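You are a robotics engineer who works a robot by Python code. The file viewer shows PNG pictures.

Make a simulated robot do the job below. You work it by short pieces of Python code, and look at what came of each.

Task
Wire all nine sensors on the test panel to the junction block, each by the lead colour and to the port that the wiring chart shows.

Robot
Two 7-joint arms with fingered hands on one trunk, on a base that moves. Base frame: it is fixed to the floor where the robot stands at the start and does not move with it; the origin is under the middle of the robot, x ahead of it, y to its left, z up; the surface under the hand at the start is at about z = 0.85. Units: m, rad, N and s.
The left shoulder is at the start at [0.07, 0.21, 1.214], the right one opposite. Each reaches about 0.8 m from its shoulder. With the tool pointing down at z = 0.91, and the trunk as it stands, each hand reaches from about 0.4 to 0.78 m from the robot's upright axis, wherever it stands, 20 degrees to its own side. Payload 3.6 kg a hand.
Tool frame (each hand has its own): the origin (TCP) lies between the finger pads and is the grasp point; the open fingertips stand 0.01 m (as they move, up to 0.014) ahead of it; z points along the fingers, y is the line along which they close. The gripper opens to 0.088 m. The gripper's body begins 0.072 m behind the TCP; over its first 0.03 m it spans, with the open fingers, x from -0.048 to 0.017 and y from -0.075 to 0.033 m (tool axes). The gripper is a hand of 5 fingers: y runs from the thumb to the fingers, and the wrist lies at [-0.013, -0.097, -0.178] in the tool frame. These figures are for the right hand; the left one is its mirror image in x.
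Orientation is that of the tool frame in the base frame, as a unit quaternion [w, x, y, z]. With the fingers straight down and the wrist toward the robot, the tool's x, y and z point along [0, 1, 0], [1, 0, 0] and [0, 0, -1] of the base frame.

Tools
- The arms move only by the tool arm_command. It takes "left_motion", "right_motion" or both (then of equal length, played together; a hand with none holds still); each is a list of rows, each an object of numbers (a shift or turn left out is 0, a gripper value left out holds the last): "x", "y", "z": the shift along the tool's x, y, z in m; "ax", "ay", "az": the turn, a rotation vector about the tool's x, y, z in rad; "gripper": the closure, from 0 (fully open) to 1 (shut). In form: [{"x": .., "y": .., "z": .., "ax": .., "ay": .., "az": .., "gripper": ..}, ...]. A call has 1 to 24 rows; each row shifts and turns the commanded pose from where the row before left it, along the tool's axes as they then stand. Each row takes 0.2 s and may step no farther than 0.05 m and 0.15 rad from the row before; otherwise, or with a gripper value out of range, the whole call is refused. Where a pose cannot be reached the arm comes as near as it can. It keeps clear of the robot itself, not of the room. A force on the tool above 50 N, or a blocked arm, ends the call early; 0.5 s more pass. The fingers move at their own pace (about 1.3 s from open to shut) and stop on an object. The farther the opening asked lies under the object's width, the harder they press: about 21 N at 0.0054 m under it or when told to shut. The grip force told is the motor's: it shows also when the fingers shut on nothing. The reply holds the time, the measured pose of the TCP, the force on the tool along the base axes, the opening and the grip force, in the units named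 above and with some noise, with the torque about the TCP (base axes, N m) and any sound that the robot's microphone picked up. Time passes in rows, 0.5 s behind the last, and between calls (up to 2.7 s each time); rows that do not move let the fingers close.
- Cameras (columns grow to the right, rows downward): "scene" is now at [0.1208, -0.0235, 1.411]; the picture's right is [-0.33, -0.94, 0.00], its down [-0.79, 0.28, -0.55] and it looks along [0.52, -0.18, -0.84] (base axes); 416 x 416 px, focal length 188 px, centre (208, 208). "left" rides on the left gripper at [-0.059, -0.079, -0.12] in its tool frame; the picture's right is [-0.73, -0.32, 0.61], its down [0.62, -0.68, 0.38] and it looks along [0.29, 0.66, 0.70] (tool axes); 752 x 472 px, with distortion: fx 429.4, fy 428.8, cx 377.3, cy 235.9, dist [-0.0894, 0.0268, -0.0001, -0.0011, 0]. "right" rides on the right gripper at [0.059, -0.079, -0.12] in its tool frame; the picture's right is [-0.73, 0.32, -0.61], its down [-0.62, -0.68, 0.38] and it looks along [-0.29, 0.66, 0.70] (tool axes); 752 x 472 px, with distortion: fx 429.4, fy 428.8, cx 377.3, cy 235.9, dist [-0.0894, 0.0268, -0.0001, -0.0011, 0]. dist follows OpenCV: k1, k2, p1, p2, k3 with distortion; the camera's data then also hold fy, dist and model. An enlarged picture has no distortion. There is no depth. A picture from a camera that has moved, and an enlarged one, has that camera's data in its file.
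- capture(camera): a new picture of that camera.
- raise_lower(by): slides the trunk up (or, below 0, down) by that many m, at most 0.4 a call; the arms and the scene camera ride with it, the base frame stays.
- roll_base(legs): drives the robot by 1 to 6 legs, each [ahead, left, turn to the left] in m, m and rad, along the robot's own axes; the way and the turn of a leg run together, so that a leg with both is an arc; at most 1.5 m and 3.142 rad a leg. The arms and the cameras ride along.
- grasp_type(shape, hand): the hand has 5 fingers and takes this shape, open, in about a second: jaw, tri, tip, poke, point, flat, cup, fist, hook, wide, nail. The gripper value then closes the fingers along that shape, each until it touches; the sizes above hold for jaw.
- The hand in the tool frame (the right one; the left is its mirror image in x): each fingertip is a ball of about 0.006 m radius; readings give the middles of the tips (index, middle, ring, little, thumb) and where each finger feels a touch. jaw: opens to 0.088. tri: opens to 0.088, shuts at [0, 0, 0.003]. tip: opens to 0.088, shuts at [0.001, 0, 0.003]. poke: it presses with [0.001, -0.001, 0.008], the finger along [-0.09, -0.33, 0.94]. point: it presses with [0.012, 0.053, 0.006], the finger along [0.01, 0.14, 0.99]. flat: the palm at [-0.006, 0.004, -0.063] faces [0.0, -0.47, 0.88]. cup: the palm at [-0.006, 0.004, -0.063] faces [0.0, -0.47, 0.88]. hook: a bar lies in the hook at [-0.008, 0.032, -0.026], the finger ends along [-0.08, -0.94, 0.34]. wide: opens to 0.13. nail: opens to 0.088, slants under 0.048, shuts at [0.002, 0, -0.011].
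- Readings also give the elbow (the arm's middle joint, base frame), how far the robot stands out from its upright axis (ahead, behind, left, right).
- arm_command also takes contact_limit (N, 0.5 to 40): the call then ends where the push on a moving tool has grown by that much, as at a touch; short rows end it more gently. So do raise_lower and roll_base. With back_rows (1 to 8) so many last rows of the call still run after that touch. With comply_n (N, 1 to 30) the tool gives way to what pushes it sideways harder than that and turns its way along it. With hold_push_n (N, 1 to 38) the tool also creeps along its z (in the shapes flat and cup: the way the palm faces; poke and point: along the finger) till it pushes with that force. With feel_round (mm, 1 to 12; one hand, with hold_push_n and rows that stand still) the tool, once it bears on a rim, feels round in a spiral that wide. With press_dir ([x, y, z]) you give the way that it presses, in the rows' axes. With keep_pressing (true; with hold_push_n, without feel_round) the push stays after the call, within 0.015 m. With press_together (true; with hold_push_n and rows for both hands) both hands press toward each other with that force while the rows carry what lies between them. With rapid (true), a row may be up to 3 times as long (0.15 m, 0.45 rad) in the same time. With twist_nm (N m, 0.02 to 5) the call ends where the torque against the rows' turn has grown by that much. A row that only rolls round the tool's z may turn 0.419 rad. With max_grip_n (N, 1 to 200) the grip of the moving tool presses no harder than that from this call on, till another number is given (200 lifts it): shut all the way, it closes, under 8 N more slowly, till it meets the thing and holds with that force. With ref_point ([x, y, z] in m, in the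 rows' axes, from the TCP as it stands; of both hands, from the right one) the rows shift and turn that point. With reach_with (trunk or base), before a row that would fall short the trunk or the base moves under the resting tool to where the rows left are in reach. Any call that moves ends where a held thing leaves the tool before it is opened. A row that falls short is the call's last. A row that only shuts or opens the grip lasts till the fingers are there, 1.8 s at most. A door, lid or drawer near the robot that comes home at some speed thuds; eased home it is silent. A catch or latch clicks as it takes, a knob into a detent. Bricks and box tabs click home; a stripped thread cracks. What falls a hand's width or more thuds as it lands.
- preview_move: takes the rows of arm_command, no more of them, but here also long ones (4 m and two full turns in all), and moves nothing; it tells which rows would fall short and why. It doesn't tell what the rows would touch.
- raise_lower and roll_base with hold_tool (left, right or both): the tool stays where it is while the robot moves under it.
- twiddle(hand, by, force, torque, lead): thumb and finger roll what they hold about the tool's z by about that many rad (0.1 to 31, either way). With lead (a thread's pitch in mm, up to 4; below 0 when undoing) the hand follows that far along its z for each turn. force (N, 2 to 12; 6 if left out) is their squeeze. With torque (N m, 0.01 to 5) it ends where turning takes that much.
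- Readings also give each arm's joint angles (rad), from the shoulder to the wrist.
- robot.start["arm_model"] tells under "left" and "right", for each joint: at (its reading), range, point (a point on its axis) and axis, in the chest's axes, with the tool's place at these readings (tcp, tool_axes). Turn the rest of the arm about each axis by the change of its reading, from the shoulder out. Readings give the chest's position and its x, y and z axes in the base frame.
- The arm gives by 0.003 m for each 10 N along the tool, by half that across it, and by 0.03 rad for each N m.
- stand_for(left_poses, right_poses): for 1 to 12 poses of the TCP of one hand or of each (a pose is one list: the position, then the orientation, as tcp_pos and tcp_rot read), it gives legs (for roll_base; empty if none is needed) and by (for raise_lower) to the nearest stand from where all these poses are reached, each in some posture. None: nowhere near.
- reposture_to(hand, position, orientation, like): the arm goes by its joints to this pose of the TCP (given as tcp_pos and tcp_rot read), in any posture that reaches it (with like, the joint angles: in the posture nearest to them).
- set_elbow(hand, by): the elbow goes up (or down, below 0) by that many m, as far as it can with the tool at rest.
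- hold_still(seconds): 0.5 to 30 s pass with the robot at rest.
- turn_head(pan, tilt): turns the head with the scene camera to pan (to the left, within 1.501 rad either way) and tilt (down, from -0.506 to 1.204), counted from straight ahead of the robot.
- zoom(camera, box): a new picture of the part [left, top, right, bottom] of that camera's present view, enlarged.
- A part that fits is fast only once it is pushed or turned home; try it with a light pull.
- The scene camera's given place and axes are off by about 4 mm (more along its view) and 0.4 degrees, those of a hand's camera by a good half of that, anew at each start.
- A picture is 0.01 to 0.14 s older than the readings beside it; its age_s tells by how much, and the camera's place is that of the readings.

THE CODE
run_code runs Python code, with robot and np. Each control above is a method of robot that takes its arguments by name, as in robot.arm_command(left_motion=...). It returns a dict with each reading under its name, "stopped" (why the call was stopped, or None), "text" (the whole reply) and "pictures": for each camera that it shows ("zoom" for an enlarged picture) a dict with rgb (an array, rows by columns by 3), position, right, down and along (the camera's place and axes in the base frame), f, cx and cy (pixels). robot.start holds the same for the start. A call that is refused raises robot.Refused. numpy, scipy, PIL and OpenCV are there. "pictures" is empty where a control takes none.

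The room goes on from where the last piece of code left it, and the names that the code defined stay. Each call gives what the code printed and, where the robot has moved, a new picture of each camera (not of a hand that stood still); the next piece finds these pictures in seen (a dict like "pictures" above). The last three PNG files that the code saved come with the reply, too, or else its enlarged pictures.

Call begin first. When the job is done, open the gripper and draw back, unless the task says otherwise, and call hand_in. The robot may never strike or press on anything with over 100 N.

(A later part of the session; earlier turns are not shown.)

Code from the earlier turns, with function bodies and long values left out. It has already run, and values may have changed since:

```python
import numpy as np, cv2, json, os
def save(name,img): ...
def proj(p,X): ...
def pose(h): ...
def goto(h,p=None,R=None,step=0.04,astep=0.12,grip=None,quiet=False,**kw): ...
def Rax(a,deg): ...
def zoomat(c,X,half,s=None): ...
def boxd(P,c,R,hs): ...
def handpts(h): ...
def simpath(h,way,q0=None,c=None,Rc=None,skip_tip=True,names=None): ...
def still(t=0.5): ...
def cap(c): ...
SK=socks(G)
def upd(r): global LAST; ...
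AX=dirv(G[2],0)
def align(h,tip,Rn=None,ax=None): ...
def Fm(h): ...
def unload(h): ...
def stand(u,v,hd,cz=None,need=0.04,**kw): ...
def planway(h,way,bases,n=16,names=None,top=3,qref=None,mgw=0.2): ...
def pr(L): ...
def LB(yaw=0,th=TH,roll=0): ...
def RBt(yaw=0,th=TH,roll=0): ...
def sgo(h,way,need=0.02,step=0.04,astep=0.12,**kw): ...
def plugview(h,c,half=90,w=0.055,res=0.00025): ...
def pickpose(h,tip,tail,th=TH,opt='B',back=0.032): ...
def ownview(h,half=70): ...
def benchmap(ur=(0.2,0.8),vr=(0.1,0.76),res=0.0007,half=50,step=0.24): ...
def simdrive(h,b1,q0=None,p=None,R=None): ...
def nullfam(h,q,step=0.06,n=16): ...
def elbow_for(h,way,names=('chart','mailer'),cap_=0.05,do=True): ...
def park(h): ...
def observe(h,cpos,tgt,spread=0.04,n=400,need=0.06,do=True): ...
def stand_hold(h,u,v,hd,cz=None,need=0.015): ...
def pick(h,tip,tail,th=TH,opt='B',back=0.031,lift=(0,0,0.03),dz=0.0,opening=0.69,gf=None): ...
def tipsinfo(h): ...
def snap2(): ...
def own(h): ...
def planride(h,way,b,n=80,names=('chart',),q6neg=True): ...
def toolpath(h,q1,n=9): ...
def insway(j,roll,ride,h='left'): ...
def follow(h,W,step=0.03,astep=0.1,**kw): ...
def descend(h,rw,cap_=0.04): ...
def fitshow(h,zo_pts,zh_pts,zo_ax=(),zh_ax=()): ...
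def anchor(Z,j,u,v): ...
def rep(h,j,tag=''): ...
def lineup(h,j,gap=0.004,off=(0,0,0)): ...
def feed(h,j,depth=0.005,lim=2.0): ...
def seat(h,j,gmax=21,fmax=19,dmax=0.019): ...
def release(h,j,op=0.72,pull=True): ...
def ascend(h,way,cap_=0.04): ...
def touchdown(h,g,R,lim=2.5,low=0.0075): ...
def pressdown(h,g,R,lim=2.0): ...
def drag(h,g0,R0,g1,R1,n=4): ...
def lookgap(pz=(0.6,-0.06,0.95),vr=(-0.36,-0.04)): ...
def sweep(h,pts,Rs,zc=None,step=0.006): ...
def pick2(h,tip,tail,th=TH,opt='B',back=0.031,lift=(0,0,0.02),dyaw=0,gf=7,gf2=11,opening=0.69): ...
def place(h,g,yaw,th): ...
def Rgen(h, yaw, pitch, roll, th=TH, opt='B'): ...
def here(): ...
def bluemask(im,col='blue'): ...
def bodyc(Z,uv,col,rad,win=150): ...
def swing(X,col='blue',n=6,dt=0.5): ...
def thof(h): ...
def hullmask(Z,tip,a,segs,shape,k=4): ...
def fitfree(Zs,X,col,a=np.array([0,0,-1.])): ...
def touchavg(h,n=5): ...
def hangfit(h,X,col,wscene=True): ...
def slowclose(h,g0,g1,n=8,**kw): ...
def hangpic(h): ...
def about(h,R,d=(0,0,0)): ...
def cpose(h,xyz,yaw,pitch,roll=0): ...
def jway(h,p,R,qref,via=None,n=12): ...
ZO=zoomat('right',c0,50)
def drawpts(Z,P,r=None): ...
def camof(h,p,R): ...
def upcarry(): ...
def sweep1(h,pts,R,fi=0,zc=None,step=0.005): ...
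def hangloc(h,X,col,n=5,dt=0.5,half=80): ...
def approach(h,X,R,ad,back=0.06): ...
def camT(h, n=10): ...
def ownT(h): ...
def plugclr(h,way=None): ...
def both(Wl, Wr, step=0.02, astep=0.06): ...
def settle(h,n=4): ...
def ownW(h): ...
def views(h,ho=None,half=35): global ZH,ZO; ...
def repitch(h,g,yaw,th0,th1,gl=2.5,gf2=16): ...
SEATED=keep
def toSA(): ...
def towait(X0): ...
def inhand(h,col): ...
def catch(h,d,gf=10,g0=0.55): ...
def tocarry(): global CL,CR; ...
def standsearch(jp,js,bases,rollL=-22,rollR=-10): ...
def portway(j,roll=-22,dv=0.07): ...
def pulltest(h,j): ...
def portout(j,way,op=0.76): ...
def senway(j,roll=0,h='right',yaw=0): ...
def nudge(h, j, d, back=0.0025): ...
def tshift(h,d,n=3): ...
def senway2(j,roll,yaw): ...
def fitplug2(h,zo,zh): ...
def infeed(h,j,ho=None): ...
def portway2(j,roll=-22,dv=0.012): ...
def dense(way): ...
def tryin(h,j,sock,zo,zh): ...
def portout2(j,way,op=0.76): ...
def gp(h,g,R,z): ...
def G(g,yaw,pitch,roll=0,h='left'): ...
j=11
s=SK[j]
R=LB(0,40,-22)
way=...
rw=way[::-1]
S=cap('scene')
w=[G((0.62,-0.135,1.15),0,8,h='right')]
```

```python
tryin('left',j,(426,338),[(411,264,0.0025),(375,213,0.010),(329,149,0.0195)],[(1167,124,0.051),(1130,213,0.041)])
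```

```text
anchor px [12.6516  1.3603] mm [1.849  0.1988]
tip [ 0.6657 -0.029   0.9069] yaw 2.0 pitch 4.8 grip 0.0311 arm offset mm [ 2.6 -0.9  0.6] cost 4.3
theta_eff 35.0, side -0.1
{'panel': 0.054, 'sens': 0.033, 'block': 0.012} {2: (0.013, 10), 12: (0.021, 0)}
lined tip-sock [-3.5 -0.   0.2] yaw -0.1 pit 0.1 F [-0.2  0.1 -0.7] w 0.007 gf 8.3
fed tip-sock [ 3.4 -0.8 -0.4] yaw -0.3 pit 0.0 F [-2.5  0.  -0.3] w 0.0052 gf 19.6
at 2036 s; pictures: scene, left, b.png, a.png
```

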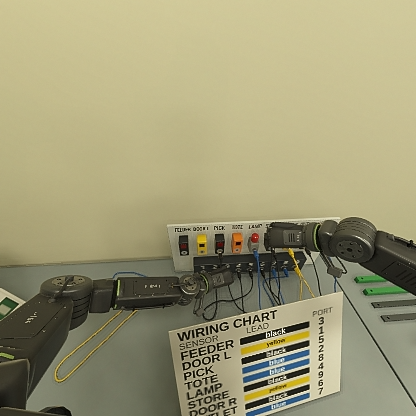

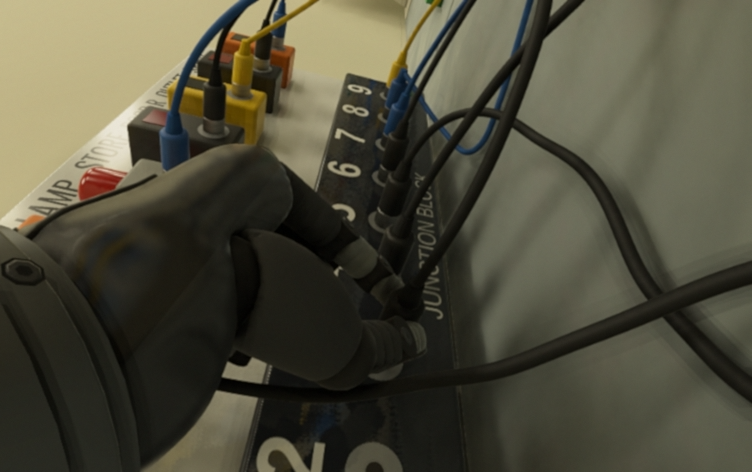

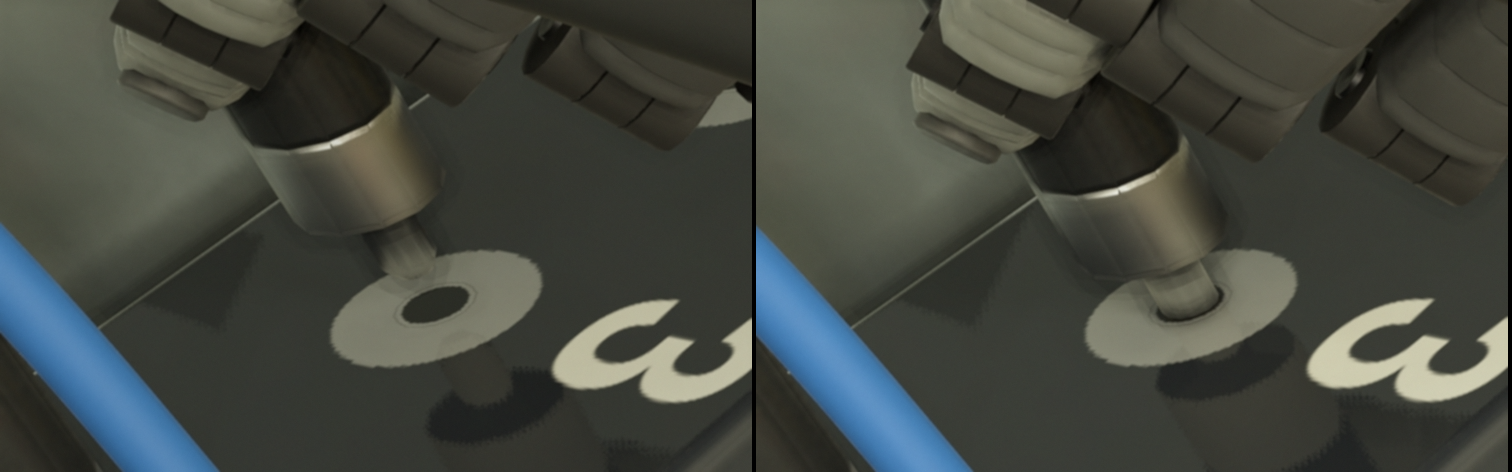

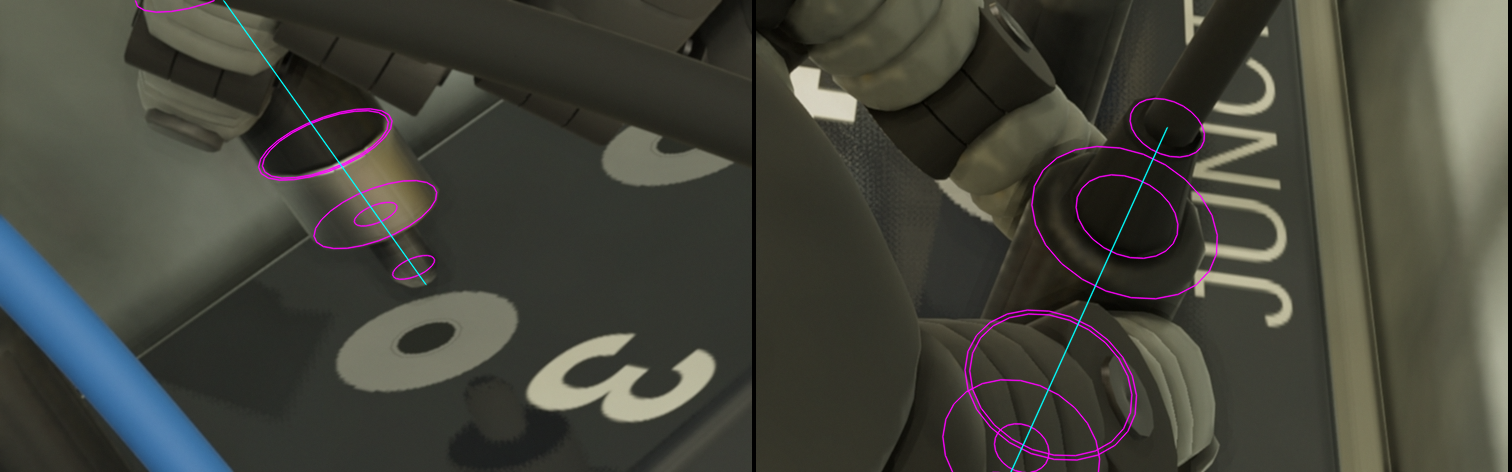

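```python
ok=seat('left',j);print(ok)
save('a.png',zoomat('right',SK[j]-AX*0.008,30)['rgb'])
```

```text
[] tip-sock [ 3.8 -0.7  0.5] yaw -0.2 pit 0.1 F [-5.  -0.4  0. ] w 0.005 gf 20.9
[] tip-sock [ 4.2 -2.1  0.2] yaw -0.4 pit -0.1 F [-5.8  0.4 -0.3] w 0.005 gf 20.9
[] tip-sock [ 5.4 -1.2 -0.3] yaw -0.4 pit -0.1 F [-6.7 -0.3  0. ] w 0.005 gf 21.2
[] tip-sock [ 6.8 -1.9  0.5] yaw -0.4 pit -0.2 F [-8.7 -0.5 -0.1] w 0.0048 gf 21.2
[] tip-sock [ 6.2 -0.4  1.3] yaw -0.4 pit -0.2 F [-9.8 -0.6  0. ] w 0.0048 gf 20.7
[] tip-sock [ 6.4 -0.   1.6] yaw -0.4 pit -0.2 F [-10.6  -1.1   0.4] w 0.0048 gf 20.6
[] tip-sock [ 7.8 -3.   0.6] yaw -0.6 pit -0.2 F [-12.1  -1.1   0.8] w 0.0049 gf 20.7
['heard: snap'] tip-sock [10.6 -2.9  0.9] yaw -0.5 pit -0.2 F [-10.3  -0.3   0.5] w 0.0049 gf 21.0
True
at 2046 s; pictures: scene, left, a.png
```

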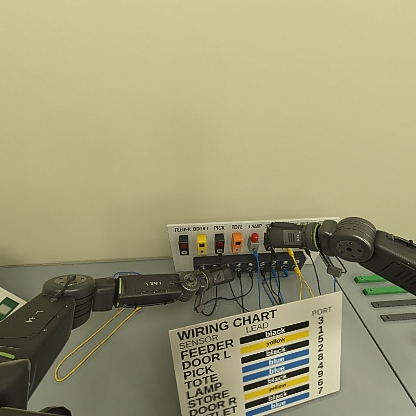

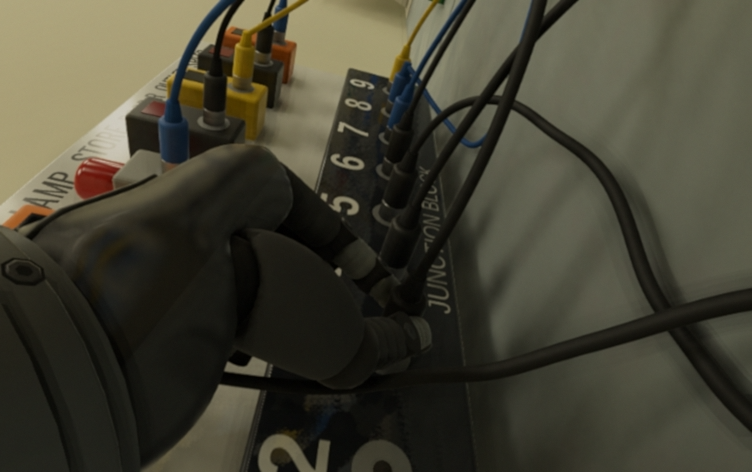

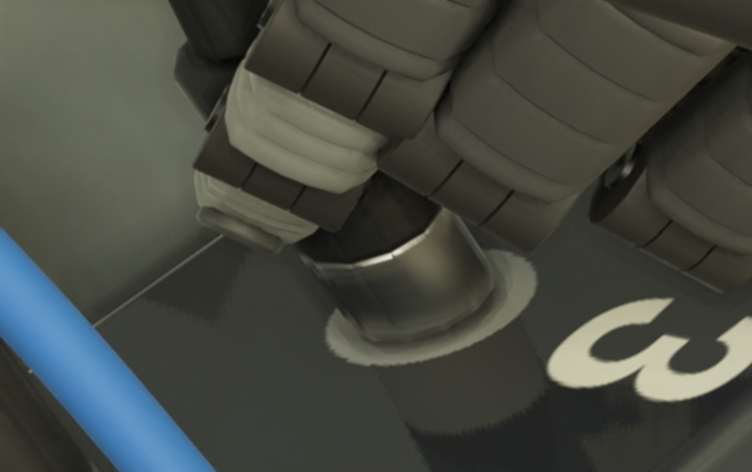

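```python
pulltest('left',j);SEATED[j]='black' if isinstance(list(SEATED.values())[0],str) else True
print(SEATED)
portout2(j,way)
save('a.png',zoomat('right',SK[j]-AX*0.015,45)['rgb'])
```

```text
pull tip-sock [ 8.7 -1.5  0.6] yaw -0.3 pit -0.1 F [1.9 0.7 0.3] w 0.0039 gf 14.6
HOLDS
{17: 'yellow', 16: 'blue', 15: 'blue', 8: 'blue', 6: 'yellow', 7: 'black', 14: 'black', 4: 'blue', 13: 'black', 2: 'black', 5: 'black', 12: 'black', 11: 'black'}
[]
{2: (0.004, 8), 12: (0.028, 0), 11: (0.007, 1)}
left at [ 0.6129 -0.0192  0.9497] err 0.0018
   q [ 0.986  0.588 -1.785  1.766 -0.522 -0.429  1.031] clr {'chart': (0.062, 13), 'sens': (0.048, 24), 'block': (0.053, 17)}
elbow: now d 0.041 mg 0.71 ok True; best dz 0.000 d 0.041 mg 0.71 ok True
left at [ 0.6088 -0.0352  0.9717] err 0.0025 0.005 F [ 0.0775  0.272  -0.5   ] elbow [0.4875 0.3797 1.1827]
   q [ 0.983  0.55  -1.782  1.824 -0.529 -0.581  0.969] clr {'chart': (0.041, 14), 'sens': (0.058, 24), 'block': (0.059, 17)}
F [-0.2  0.1 -0.1]
elbow: now d 0.032 mg 0.56 ok True; best dz 0.000 d 0.032 mg 0.56 ok True
left at [ 0.6083 -0.0364  1.0202] err 0.0006 0.006 F [-0.1748 -0.0973  0.3   ] elbow [0.5225 0.3666 1.2384]
   q [ 1.253  0.522 -1.909  1.97  -0.159 -0.724  0.806] clr {'chart': (0.033, 15), 'sens': (0.058, 24)}
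F [-0.1 -0.  -0. ]
elbow: now d 0.030 mg 0.43 ok True; best dz 0.000 d 0.030 mg 0.43 ok True
left at [ 0.6081 -0.033   1.0884] err 0.0026 0.003 F [-0.6314  0.1063  0.2   ] elbow [0.5395 0.3559 1.3173]
   q [ 1.541  0.489 -1.955  2.096  0.215 -0.827  0.681] clr {'chart': (0.032, 31), 'sens': (0.062, 17)}
F [-0.3  0.2 -0.3]
at 2060 s; pictures: scene, left, a.png
```

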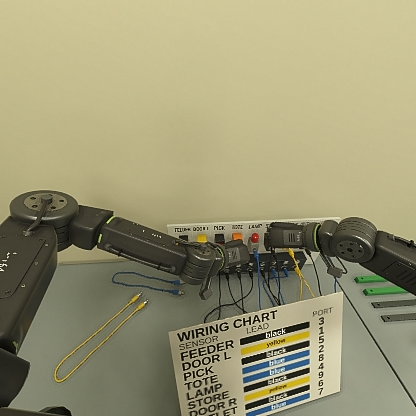

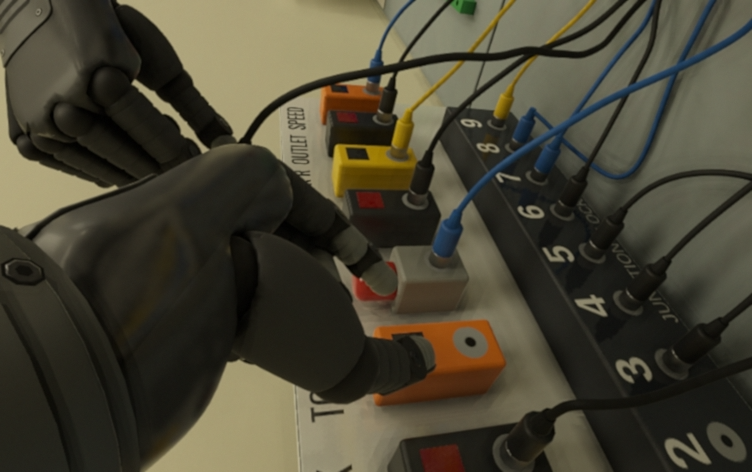

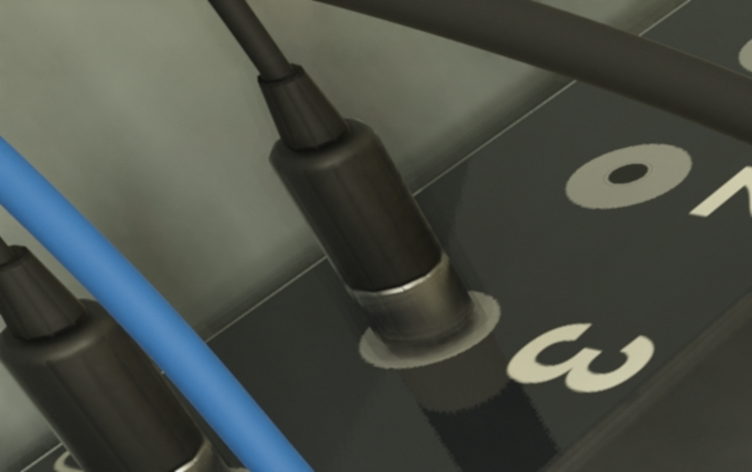

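```python
j=0
for pos,R in(((0.62,0.295,1.10),LB(0,40,0)),((0.62,0.30,1.12),LB(0,40,-6)),((0.63,0.29,1.08),LB(5,40,0)),((0.62,0.28,1.10),LB(15,40,0))):
    w=[(np.array([0.61,0.05,1.13]),LB(0,40,-4)),(np.array(pos),R)]
    S=camof('left',np.array(pos),R);print(pos,simpath('left',w),proj(S,SK[j]),S['position'])
for roll in(-16,-8,0):
    sw=senway(j,roll);w=[G((0.615,0.0,1.19),0,8,h='right'),G((0.615,0.12,1.18),0,5,roll*0.6,h='right')]+sw[::-1]
    print(roll,simpath('right',w),plugclr('right',dense(sw)))
```

```text
(0.62, 0.295, 1.1) {'err': np.float64(0.0002), 'mg': 0.03, 'cl': {'chart': 0.037}, 'q': array([ 2.1945,  1.6161, -2.5288,  2.2537,  1.3715, -0.4178, -0.9945]), 'mincl': 0.037} [391.832  165.5699] [0.4977 0.374  1.154 ]
(0.62, 0.3, 1.12) {'err': np.float64(0.0002), 'mg': 0.03, 'cl': {'chart': 0.037}, 'q': array([ 2.2406,  1.7108, -2.4986,  2.2346,  1.6552, -0.4513, -1.2436]), 'mincl': 0.037} [438.3966 167.7039] [0.4977 0.3842 1.1654]
(0.63, 0.29, 1.08) {'err': np.float64(0.0002), 'mg': 0.03, 'cl': {'chart': 0.037}, 'q': array([ 2.092 ,  1.5056, -2.5356,  2.2395,  0.9124, -0.3216, -0.4743]), 'mincl': 0.037} [373.2158 139.5829] [0.5012 0.358  1.134 ]
(0.62, 0.28, 1.1) {'err': np.float64(0.0002), 'mg': 0.11, 'cl': {'chart': 0.037}, 'q': array([ 1.9748,  1.5025, -2.3694,  2.3786,  0.5463, -0.5525,  0.0221]), 'mincl': 0.037} [405.915  120.0986] [0.4814 0.3246 1.154 ]
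-16 {'err': np.float64(0.0), 'mg': 0.13, 'cl': {'chart': 0.016, 'panel': 0.053, 'sens': 0.012}, 'q': array([ 1.0774,  0.1637, -1.4689,  1.6186,  0.6488, -1.0221, -0.5258]), 'mincl': 0.012} {}
-8 {'err': np.float64(0.0), 'mg': 0.21, 'cl': {'chart': 0.004, 'panel': 0.053, 'sens': 0.011}, 'q': array([ 1.0175,  0.2237, -1.4178,  1.6517,  0.6472, -0.9011, -0.5254]), 'mincl': 0.004} {}
0 {'err': np.float64(0.0), 'mg': 0.29, 'cl': {'chart': -0.008, 'panel': 0.053, 'sens': 0.011}, 'q': array([ 0.9575,  0.2755, -1.3719,  1.6699,  0.6609, -0.7688, -0.5335]), 'mincl': -0.008} {}
at 2060 s; pictures: none, as the robot has not moved
```

```python
w=[(np.array([0.61,0.06,1.15]),LB(0,40,-4)),(np.array([0.62,0.18,1.14]),LB(6,40,0)),(np.array([0.625,0.285,1.10]),LB(8,40,0))]
for i in range(3):
    d,ok=elbow_for('left',w[i:],names=('chart','mailer','wall'),cap_=0.035);assert ok
    sgo('left',[w[i]],need=0.02,step=0.025)
for roll in(-22,-16):
    sw=senway(j,roll);w=[G((0.615,0.0,1.19),0,8,h='right'),G((0.615,0.12,1.18),0,5,roll*0.6,h='right')]+sw[::-1]
    print(roll,simpath('right',w));elbow_for('right',w,do=False)
```

```text
elbow: now d 0.030 mg 0.03 ok True; best dz -0.015 d 0.030 mg 0.11 ok True
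   want [ 1.4816  0.5082 -1.8916  2.096   0.2359 -0.84    0.6044] got [ 1.494  0.503 -1.909  2.093  0.225 -0.836  0.625]
left at [0.6099 0.0592 1.1506] err 0.0010 0.008 F [ 0.9611  0.535  -0.3   ] elbow [0.5034 0.4443 1.3745]
   q [ 1.773  0.808 -1.984  2.328  0.49  -0.756  0.459] clr {}
elbow: now d 0.088 mg 0.11 ok True; best dz 0.000 d 0.088 mg 0.11 ok True
left at [0.6202 0.1791 1.1397] err 0.0009 0.004 F [-1.2043 -0.0981 -1.2   ] elbow [0.4201 0.5301 1.3691]
   q [ 1.929  1.182 -2.178  2.41   0.614 -0.654  0.176] clr {}
elbow: now d 0.123 mg 0.12 ok True; best dz 0.000 d 0.123 mg 0.12 ok True
left at [0.6272 0.2866 1.1011] err 0.0029 0.004 F [-0.408   0.1162  0.2   ] elbow [0.3232 0.581  1.327 ]
   q [ 1.901  1.553 -2.257  2.32   0.878 -0.447 -0.391] clr {}
-22 {'err': np.float64(0.0001), 'mg': 0.05, 'cl': {'chart': 0.026, 'panel': 0.052, 'sens': 0.014}, 'q': array([ 1.1313,  0.1169, -1.5151,  1.5893,  0.6667, -1.1034, -0.5246]), 'mincl': 0.014}
elbow: now d 0.026 mg 0.06 ok True; best dz 0.063 d 0.053 mg 0.30 ok True
-16 {'err': np.float64(0.0001), 'mg': 0.13, 'cl': {'chart': 0.017, 'panel': 0.052, 'sens': 0.012}, 'q': array([ 1.0888,  0.1671, -1.4755,  1.6236,  0.6571, -1.0201, -0.5184]), 'mincl': 0.012}
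elbow: now d 0.017 mg 0.13 ok True; best dz 0.045 d 0.051 mg 0.30 ok True
at 2067 s; pictures: scene, left
```

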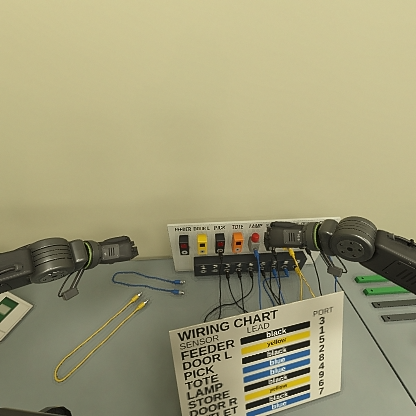

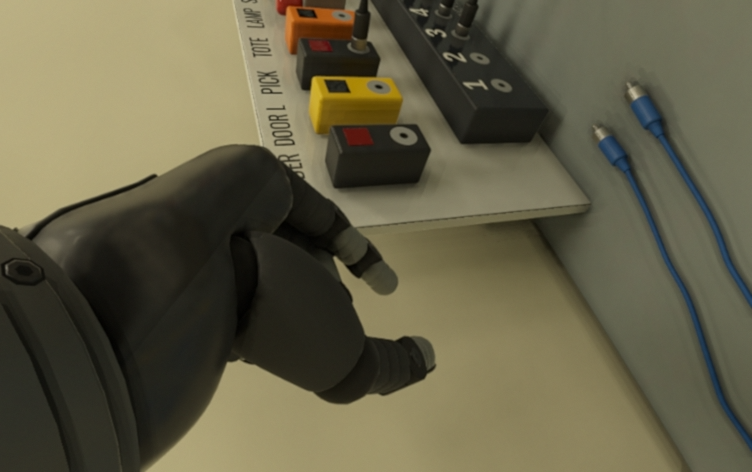

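```python
sw=senway(j,-16);rw=[G((0.615,-0.10,1.20),0,12,h='right'),G((0.615,0.0,1.20),0,10,-5,h='right'),G((0.615,0.12,1.18),0,5,-10,h='right')]+sw[::-1]
for i in range(len(rw)-1):
    d,ok=elbow_for('right',rw[i:],cap_=0.045);assert ok and d>0.02
    sgo('right',[rw[i]],need=0.012,step=0.015,astep=0.05)
still();tipsinfo('right')
S=cap('scene');save('b.png',zoomat('scene',[0.6,0.03,1.0],70,S)['rgb'])
views('right');print(proj(ZO,SK[j]))
```

```text
elbow: now d 0.017 mg 0.13 ok True; best dz 0.037 d 0.048 mg 0.26 ok True
   want [ 1.3225  1.1559 -1.473   2.14    1.3748 -0.5075 -1.021 ] got [ 1.299  1.155 -1.442  2.142  1.374 -0.518 -1.025]
right at [ 0.6126 -0.0997  1.2026] err 0.0012 0.003 F [ 0.2234  0.0099 -0.6   ] elbow [ 0.2819 -0.4154  1.3081]
   q [ 1.353  1.115 -1.37   2.236  1.225 -0.599 -0.817] clr {}
elbow: now d 0.044 mg 0.26 ok True; best dz 0.010 d 0.051 mg 0.27 ok True
right at [0.6138 0.0009 1.2025] err 0.0012 0.003 F [-0.1063 -0.6314 -0.1   ] elbow [ 0.3786 -0.3553  1.2978]
   q [ 1.396  0.747 -1.382  2.244  0.892 -0.92  -0.408] clr {}
elbow: now d 0.046 mg 0.26 ok True; best dz 0.015 d 0.051 mg 0.31 ok True
   want [ 1.4661  0.7548 -1.4577  2.244   0.8881 -0.8779 -0.3645] got [ 1.421  0.75  -1.417  2.243  0.881 -0.899 -0.391]
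right at [0.6122 0.1203 1.1796] err 0.0025 0.005 F [ 0.5927 -0.2424  0.5   ] elbow [ 0.4569 -0.24    1.3084]
   q [ 1.471  0.298 -1.496  2.025  0.826 -1.11  -0.202] clr {}
elbow: now d 0.051 mg 0.30 ok True; best dz 0.000 d 0.051 mg 0.30 ok True
right at [0.6223 0.1237 1.1337] err 0.0011 0.004 F [ 0.3883  0.3305 -0.2   ] elbow [ 0.4679 -0.2184  1.3006]
   q [ 1.447  0.222 -1.562  1.888  0.881 -1.131 -0.271] clr {'sens': (0.068, 16)}
elbow: now d 0.051 mg 0.34 ok True; best dz 0.000 d 0.051 mg 0.34 ok True
right at [0.6254 0.1262 1.0761] err 0.0030 0.008 F [0.155 0.544 0.1  ] elbow [ 0.461  -0.2147  1.2627]
   q [ 1.339  0.206 -1.634  1.822  0.752 -1.054 -0.264] clr {'chart': (0.057, 31), 'sens': (0.044, 16)}
elbow: now d 0.051 mg 0.41 ok True; best dz 0.000 d 0.051 mg 0.41 ok True
right at [0.6326 0.1249 1.0267] err 0.0008 0.007 F [ 0.2819 -0.3009 -0.7   ] elbow [ 0.4529 -0.2114  1.2315]
   q [ 1.246  0.202 -1.682  1.738  0.66  -0.956 -0.281] clr {'chart': (0.051, 11), 'sens': (0.035, 24)}
w 0.0061 gf 9.8 idx [0.6338 0.1333 1.0199] th [0.6338 0.1138 1.0278] touch [array([0.6346, 0.1309, 1.0202]), array([0.6345, 0.1181, 1.0253])] F [ 0.  -0.1 -0.1]
pred ZO tip [372.6422 242.935 ] collar [390.8528 182.8522] ZH exit [1147.1543   87.4477] base [1176.2407  178.2551]
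[352.9672 355.416 ]
at 2082 s; pictures: scene, right, b.png, a.png
```

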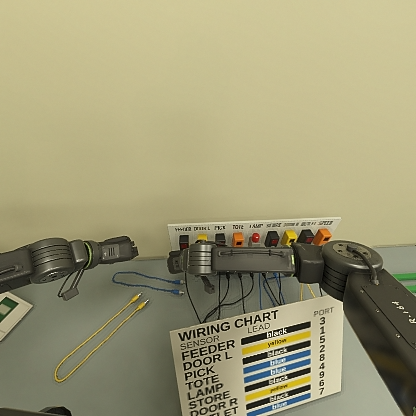

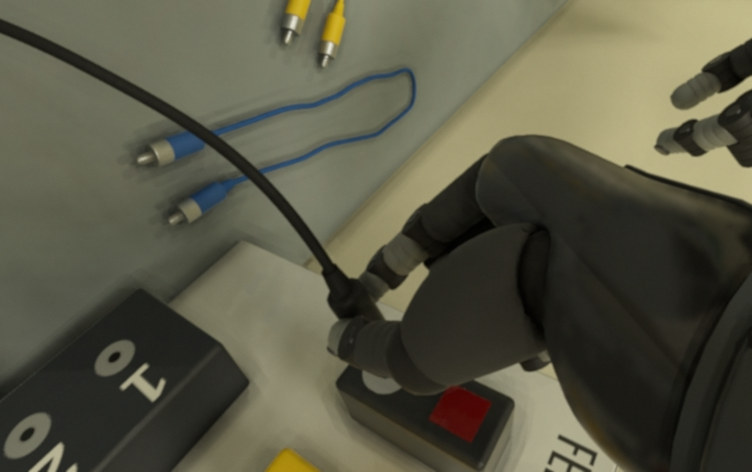

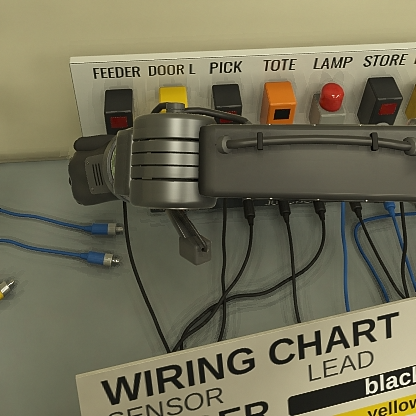

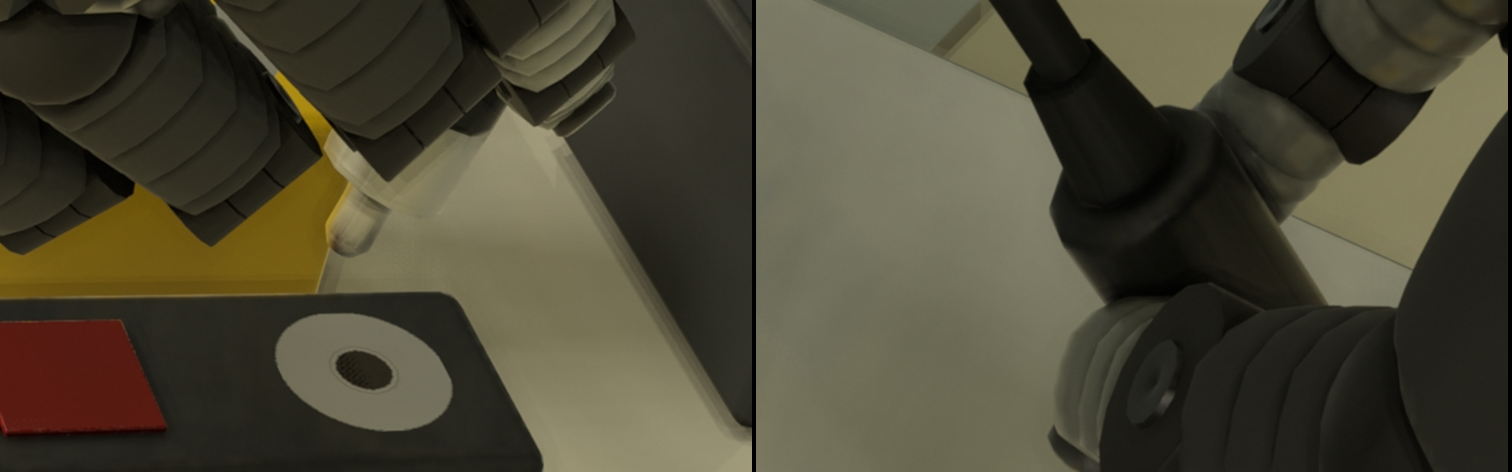

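```python
anchor(ZO,j,364,370);fitplug2('right',[(352,231,0.0025),(383,180,0.010)],[(1059,63,0.051),(1118,160,0.041)])
pA,RA=align('right',SK[j]-AX*0.004,pose('right')[1]);print(simpath('right',[(pA,RA),(pA+AX*0.014,RA)],skip_tip=False))
```

```text
anchor px [11.0328 14.584 ] mm [1.2527 1.6559]
tip [0.6628 0.1238 1.0305] yaw 2.5 pitch 14.8 grip 0.0311 arm offset mm [-0.7 -0.2 -0.8] cost 2.2
theta_eff 25.1, side -2.0
{'err': np.float64(0.0), 'mg': 0.44, 'cl': {'chart': 0.059, 'panel': 0.036, 'sens': -0.001}, 'q': array([ 1.3043,  0.1069, -1.6197,  1.4454,  1.1324, -0.9572, -0.5391]), 'mincl': -0.001}
at 2082 s; pictures: a.png
```

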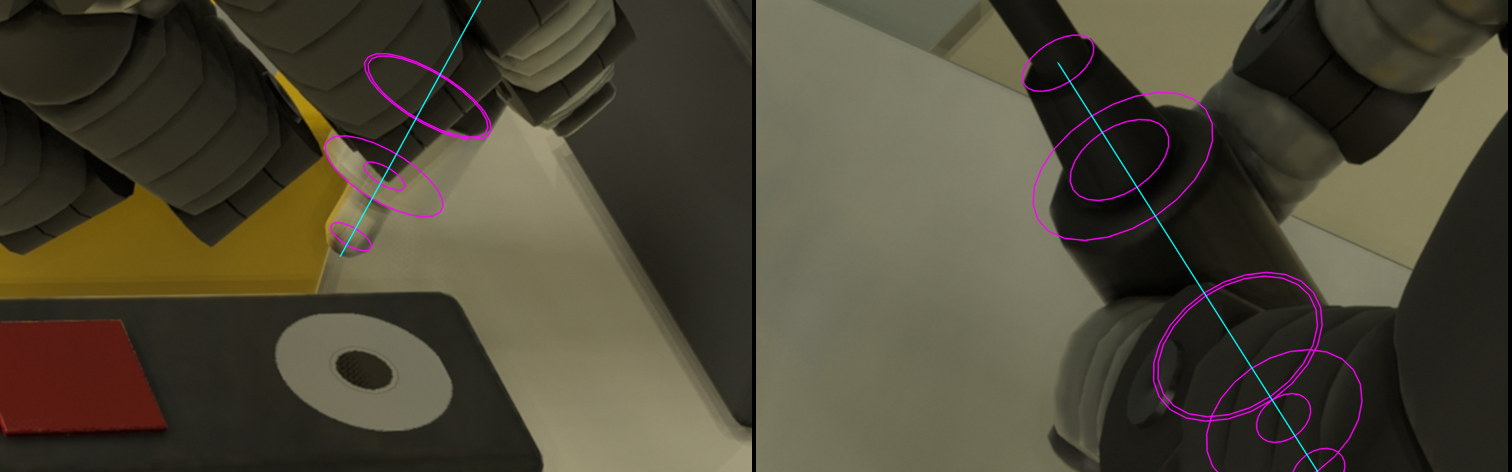

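```python
L,r=handpts('right');P=pA+AX*0.014+L@RA.T
for k in(0,1):
    d=boxd(P,SK[k]+[0.02,0,0.02],np.eye(3),np.array([0.02,0.017,0.036]))-r;i=np.argsort(d)[:3];print(k,[(int(a),np.round(P[a]-SK[0],3),round(r[a],3),round(d[a],4)) for a in i])
print(plugclr('right',[(pA+AX*0.014,RA)]))
```

```text
0 [(8, array([-0.007,  0.026,  0.058]), np.float64(0.012), np.float64(-0.0004)), (7, array([-0.017,  0.026,  0.045]), np.float64(0.012), np.float64(0.0074)), (1, array([-0.02 , -0.011,  0.011]), np.float64(0.008), np.float64(0.0124))]
1 [(3, array([-0.029, -0.023,  0.035]), np.float64(0.012), np.float64(0.0245)), (5, array([-0.039, -0.027,  0.059]), np.float64(0.015), np.float64(0.0284)), (1, array([-0.02 , -0.011,  0.011]), np.float64(0.008), np.float64(0.0312))]
{}
at 2082 s; pictures: none, as the robot has not moved
```

```python
Rn=Rax('x',-7)@RA
pA,RA2=align('right',SK[j]-AX*0.010,Rn)
P=pA+AX*0.020+L@RA2.T;d=boxd(P,SK[0]+[0.02,0,0.02],np.eye(3),np.array([0.02,0.017,0.036]))-r;print(d.min(),d.argmin())
elbow_for('right',[(pA,RA2),(pA+AX*0.02,RA2)],cap_=0.04)
sgo('right',[(pA,RA2)],need=0.008,step=0.006,astep=0.04)
w=[(np.array([0.627,0.287,1.045]),LB(8,40,6))];print(simpath('left',w));sgo('left',w,need=0.02,step=0.02)
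views('right');print(proj(ZO,SK[j]))
```

```text
0.005395646545985969 8
elbow: now d 0.051 mg 0.33 ok True; best dz 0.000 d 0.051 mg 0.33 ok True
right at [0.6379 0.1288 1.0259] err 0.0023 0.004 F [ 0.4278 -0.563   0.2   ] elbow [ 0.4652 -0.1688  1.2557]
   q [ 1.314  0.063 -1.642  1.494  1.061 -1.093 -0.457] clr {'panel': (0.056, 24), 'sens': (0.019, 24)}
{'err': np.float64(0.0001), 'mg': 0.21, 'cl': {}, 'q': array([ 1.7538,  1.3999, -2.2961,  2.2468,  0.4875, -0.453 , -0.0637]), 'mincl': 0.117}
left at [0.627  0.2861 1.0447] err 0.0009 0.003 F [-0.4855 -0.1558 -0.5   ] elbow [0.358  0.5725 1.3262]
   q [ 1.763  1.429 -2.279  2.272  0.534 -0.471 -0.113] clr {}
pred ZO tip [378.5187 243.1253] collar [386.3199 180.0129] ZH exit [1044.7717   53.7485] base [1106.5806  150.6541]
[349.828 337.583]
at 2088 s; pictures: scene, right, left, a.png
```

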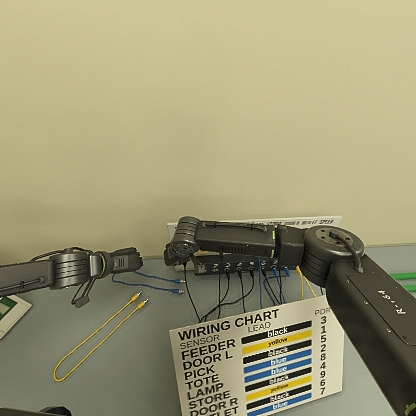

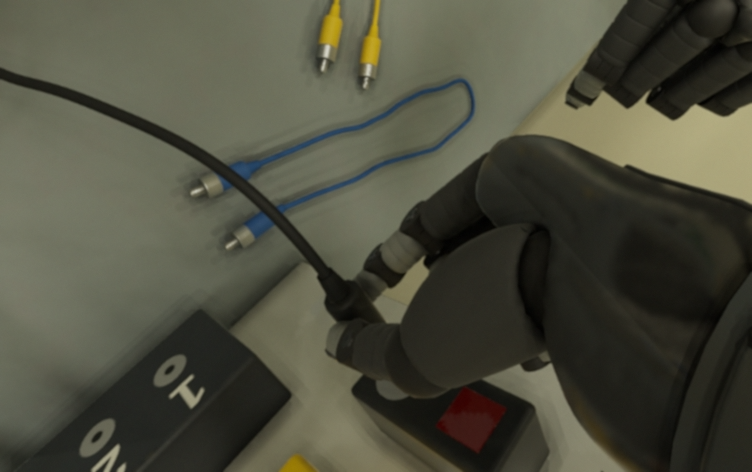

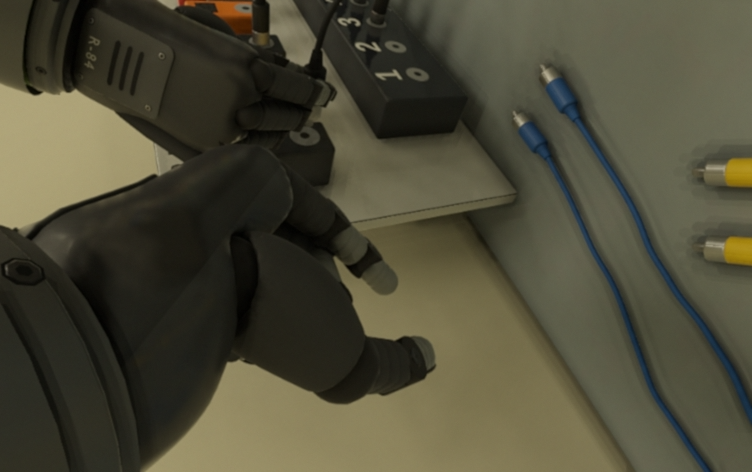

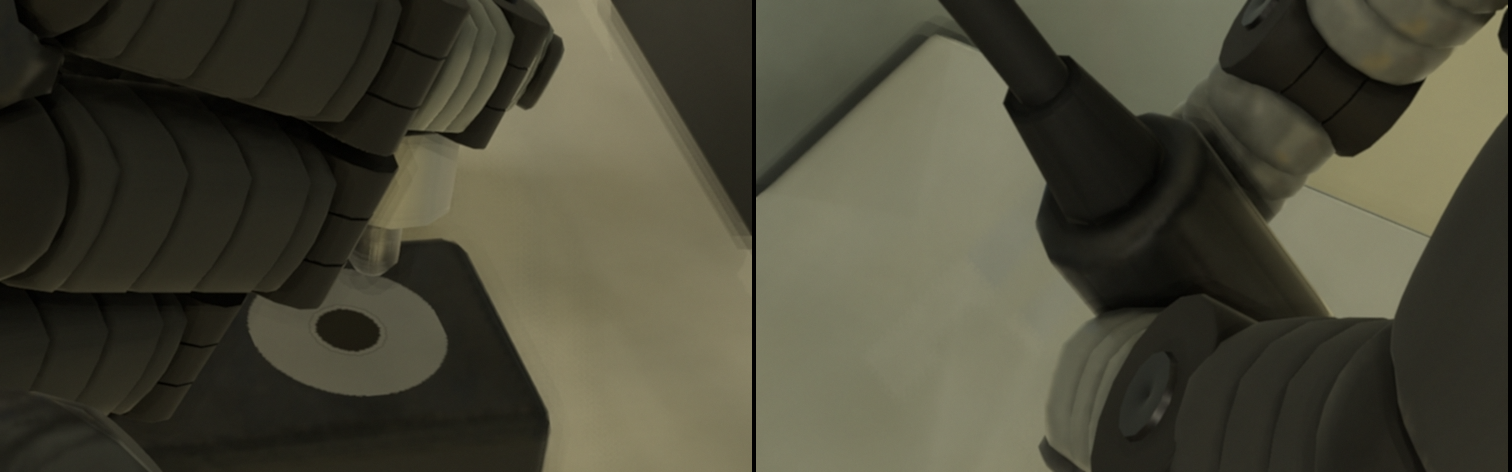

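```python
upd(robot.arm_command(right_motion=[{'gripper':1.0},{},{}],max_grip_n=16));tipsinfo('right')
w=[(np.array([0.64,0.30,1.0]),LB(8,40,-2))];S=camof('left',*w[0]);print(simpath('left',w),proj(S,SK[j]),S['position']);sgo('left',w,need=0.02,step=0.02)
views('right');print(proj(ZO,SK[j]))
```

```text
w 0.0079 gf 16.7 idx [0.6379 0.1348 1.0206] th [0.6365 0.1164 1.0276] touch [array([0.6386, 0.132 , 1.0212]), array([0.6369, 0.1198, 1.0262])] F [ 0.1 -0.4 -0.2]
{'err': np.float64(0.0002), 'mg': 0.3, 'cl': {}, 'q': array([ 1.4259,  1.407 , -2.0939,  2.0835,  0.0742, -0.1985,  0.3073]), 'mincl': 0.121} [265.6555 107.3203] [0.5076 0.363  1.0512]
left at [0.6403 0.3013 0.9992] err 0.0016 0.008 F [-0.0973  0.1748 -0.1   ] elbow [0.3561 0.5659 1.3006]
   q [ 1.426  1.415 -2.093  2.091  0.098 -0.201  0.274] clr {}
pred ZO tip [380.7002 244.09  ] collar [381.464  175.2775] ZH exit [1044.7717   53.7485] base [1106.5806  150.6541]
[361.7875 345.5296]
at 2092 s; pictures: scene, left, a.png
```

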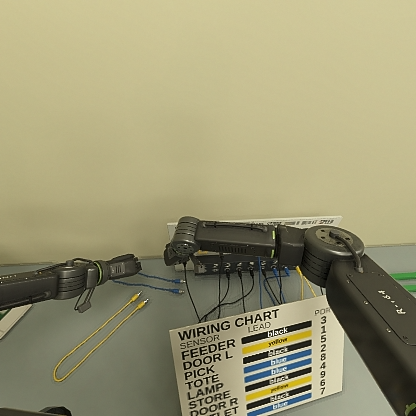

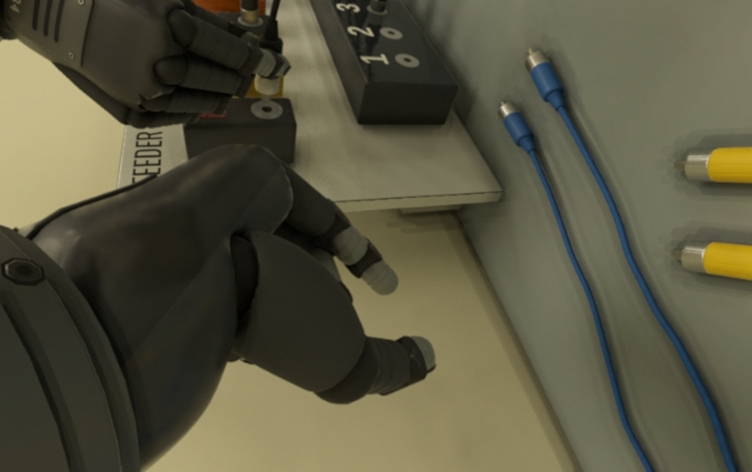

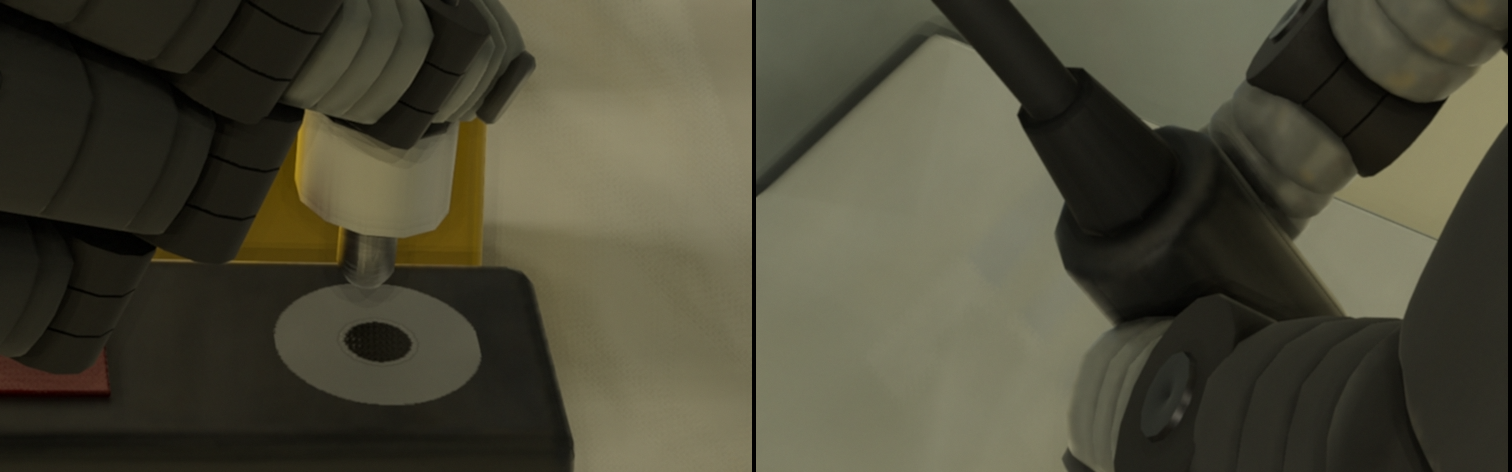

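```python
anchor(ZO,j,378,342);fitplug2('right',[(368,263,0.0025),(374,196,0.010),(380,116,0.0195)],[(1052,95,0.051),(1121,186,0.041)])
for rl in(0,-5):
    pA,RA2=align('right',SK[j]-AX*0.004,Rax('x',rl)@pose('right')[1])
    P=pA+AX*0.014+L@RA2.T;d=boxd(P,SK[0]+[0.02,0,0.02],np.eye(3),np.array([0.02,0.017,0.036]))-r;i=np.argsort(d)[:3];print([(int(a),np.round(P[a]-SK[0],3),round(d[a],4)) for a in i])
    print(simpath('right',[(pA,RA2),(pA+AX*0.014,RA2)]))
```

```text
anchor px [16.2125 -3.5296] mm [ 1.7578 -0.3827]
tip [0.6706 0.1256 1.0253] yaw 1.4 pitch 4.0 grip 0.0325 arm offset mm [ 0.3 -0.2 -0.5] cost 2.3
theta_eff 20.8, side -2.1
[(8, array([-0.006,  0.033,  0.052]), np.float64(0.0052)), (7, array([-0.016,  0.032,  0.04 ]), np.float64(0.0104)), (1, array([-0.023, -0.009,  0.012]), np.float64(0.015))]
{'err': np.float64(0.0), 'mg': 0.3, 'cl': {'panel': 0.035, 'sens': 0.005}, 'q': array([ 1.3396,  0.0176, -1.6184,  1.35  ,  1.2009, -1.1059, -0.5546]), 'mincl': 0.005}
[(8, array([-0.006,  0.038,  0.049]), np.float64(0.0094)), (7, array([-0.016,  0.036,  0.037]), np.float64(0.0128)), (1, array([-0.023, -0.008,  0.012]), np.float64(0.015))]
{'err': np.float64(0.0), 'mg': 0.23, 'cl': {'panel': 0.035, 'sens': 0.009}, 'q': array([ 1.3592, -0.038 , -1.6436,  1.3002,  1.1967, -1.1703, -0.5536]), 'mincl': 0.009}
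at 2092 s; pictures: a.png
```

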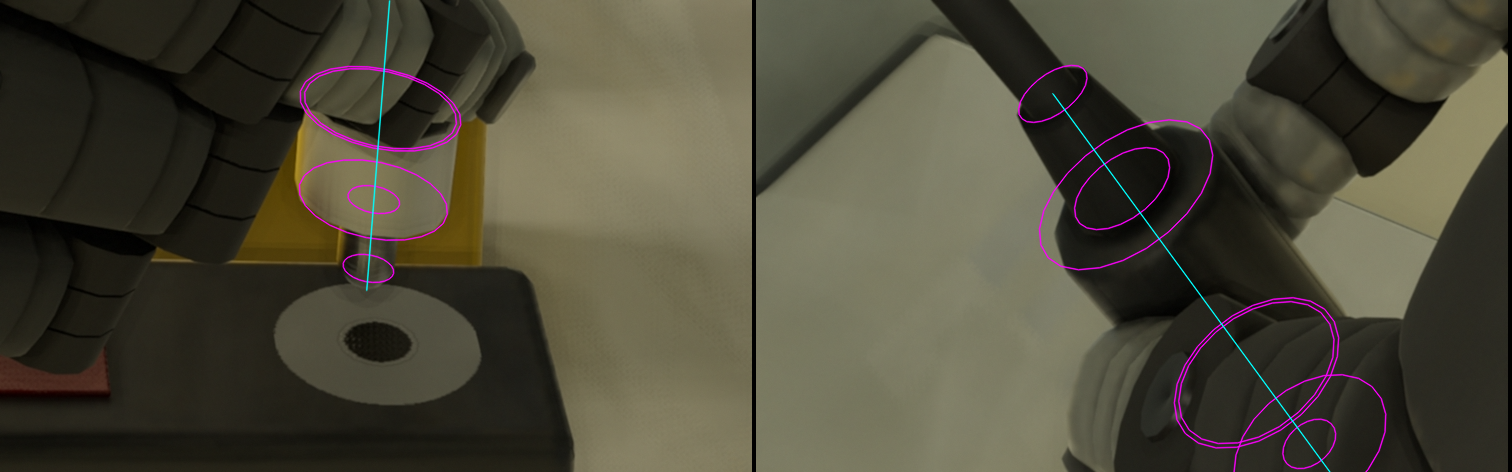

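```python
pA,RA2=align('right',SK[j]-AX*0.006,Rax('x',-3)@pose('right')[1]);goto('right',pA,RA2,step=0.004,astep=0.03)
infeed('right',j);print(LAST.get('right_touch'))
```

```text
right at [0.6393 0.1281 1.0261] err 0.0013 0.005 F [-0.9224 -0.399  -0.6   ] elbow [ 0.472  -0.1555  1.2624]
lined tip-sock [-5.  -0.5  0.2] yaw -0.2 pit -0.0 F [-0.1  0.1 -0. ] w 0.0071 gf 16.2
fed tip-sock [4.8 0.3 0.3] yaw -0.1 pit -0.1 F [-2.5  0.2 -0.9] w 0.0072 gf 15.8
[[0.001, 0.0057, 0.0037], None, None, None, [0.0022, -0.008, 0.0026]]
at 2098 s; pictures: scene, right, b.png
```

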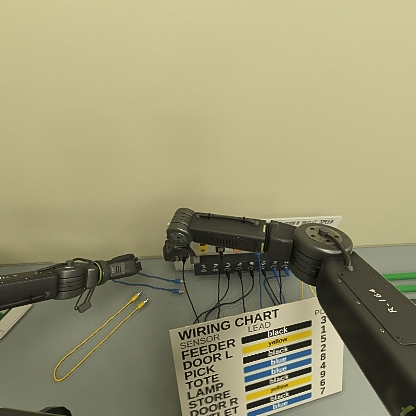

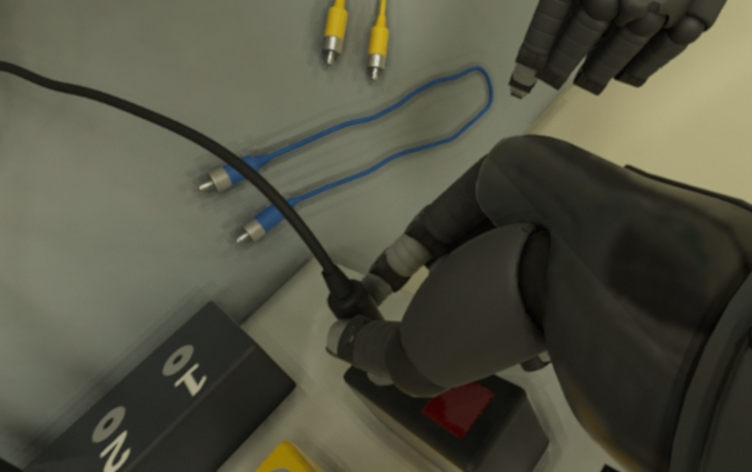

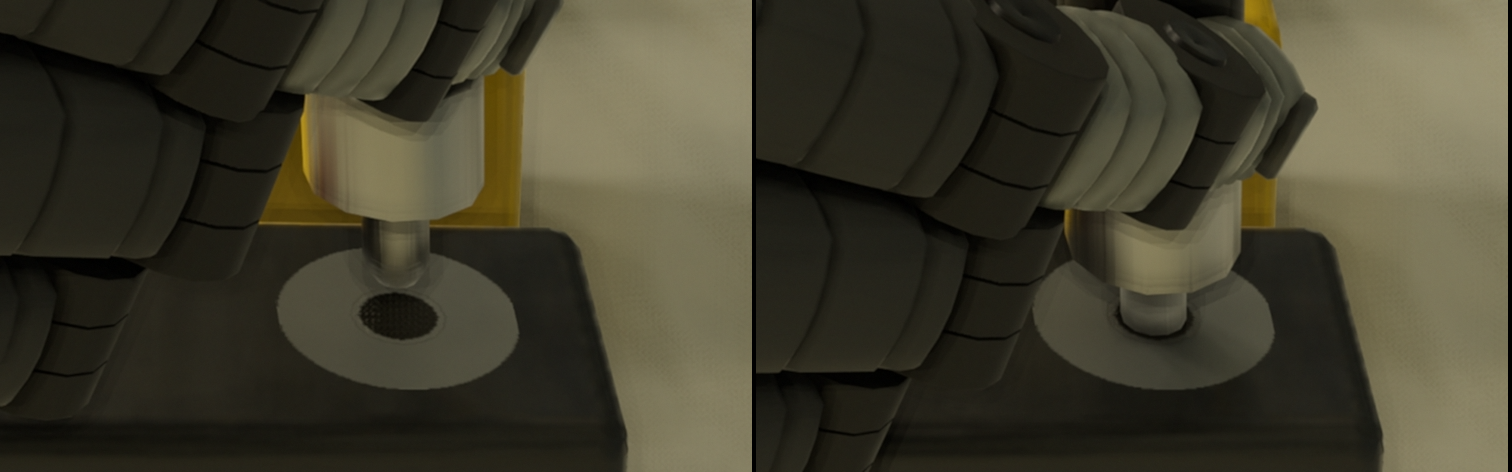

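```python
ok=seat('right',j);print(ok,LAST.get('right_touch'))
save('a.png',zoomat('left',SK[j]-AX*0.008,40)['rgb'])
```

```text
[] tip-sock [5.1 0.1 0. ] yaw -0.1 pit -0.1 F [-4.3 -0.3 -0.2] w 0.0071 gf 21.0
[] tip-sock [6.4 1.3 1.6] yaw -0.1 pit -0.1 F [-5.1 -0.2 -0.7] w 0.0067 gf 21.8
[] tip-sock [7.1 0.  0.6] yaw -0.5 pit -0.2 F [-7.5 -0.  -0.4] w 0.0067 gf 21.6
[] tip-sock [ 7.4 -0.4  0.1] yaw -0.5 pit -0.2 F [-8.5 -0.1 -0.1] w 0.0067 gf 21.2
[] tip-sock [ 8.6  0.5 -0.5] yaw -0.5 pit -0.2 F [-10.8  -0.9  -0.5] w 0.0067 gf 21.3
['heard: snap'] tip-sock [10.7 -0.6  0.4] yaw -0.5 pit -0.2 F [-10.3  -0.7  -0.1] w 0.0067 gf 21.6
True [[0.0002, 0.0059, 0.0031], None, None, None, [0.0007, -0.0072, 0.0024]]
at 2105 s; pictures: scene, right, a.png
```

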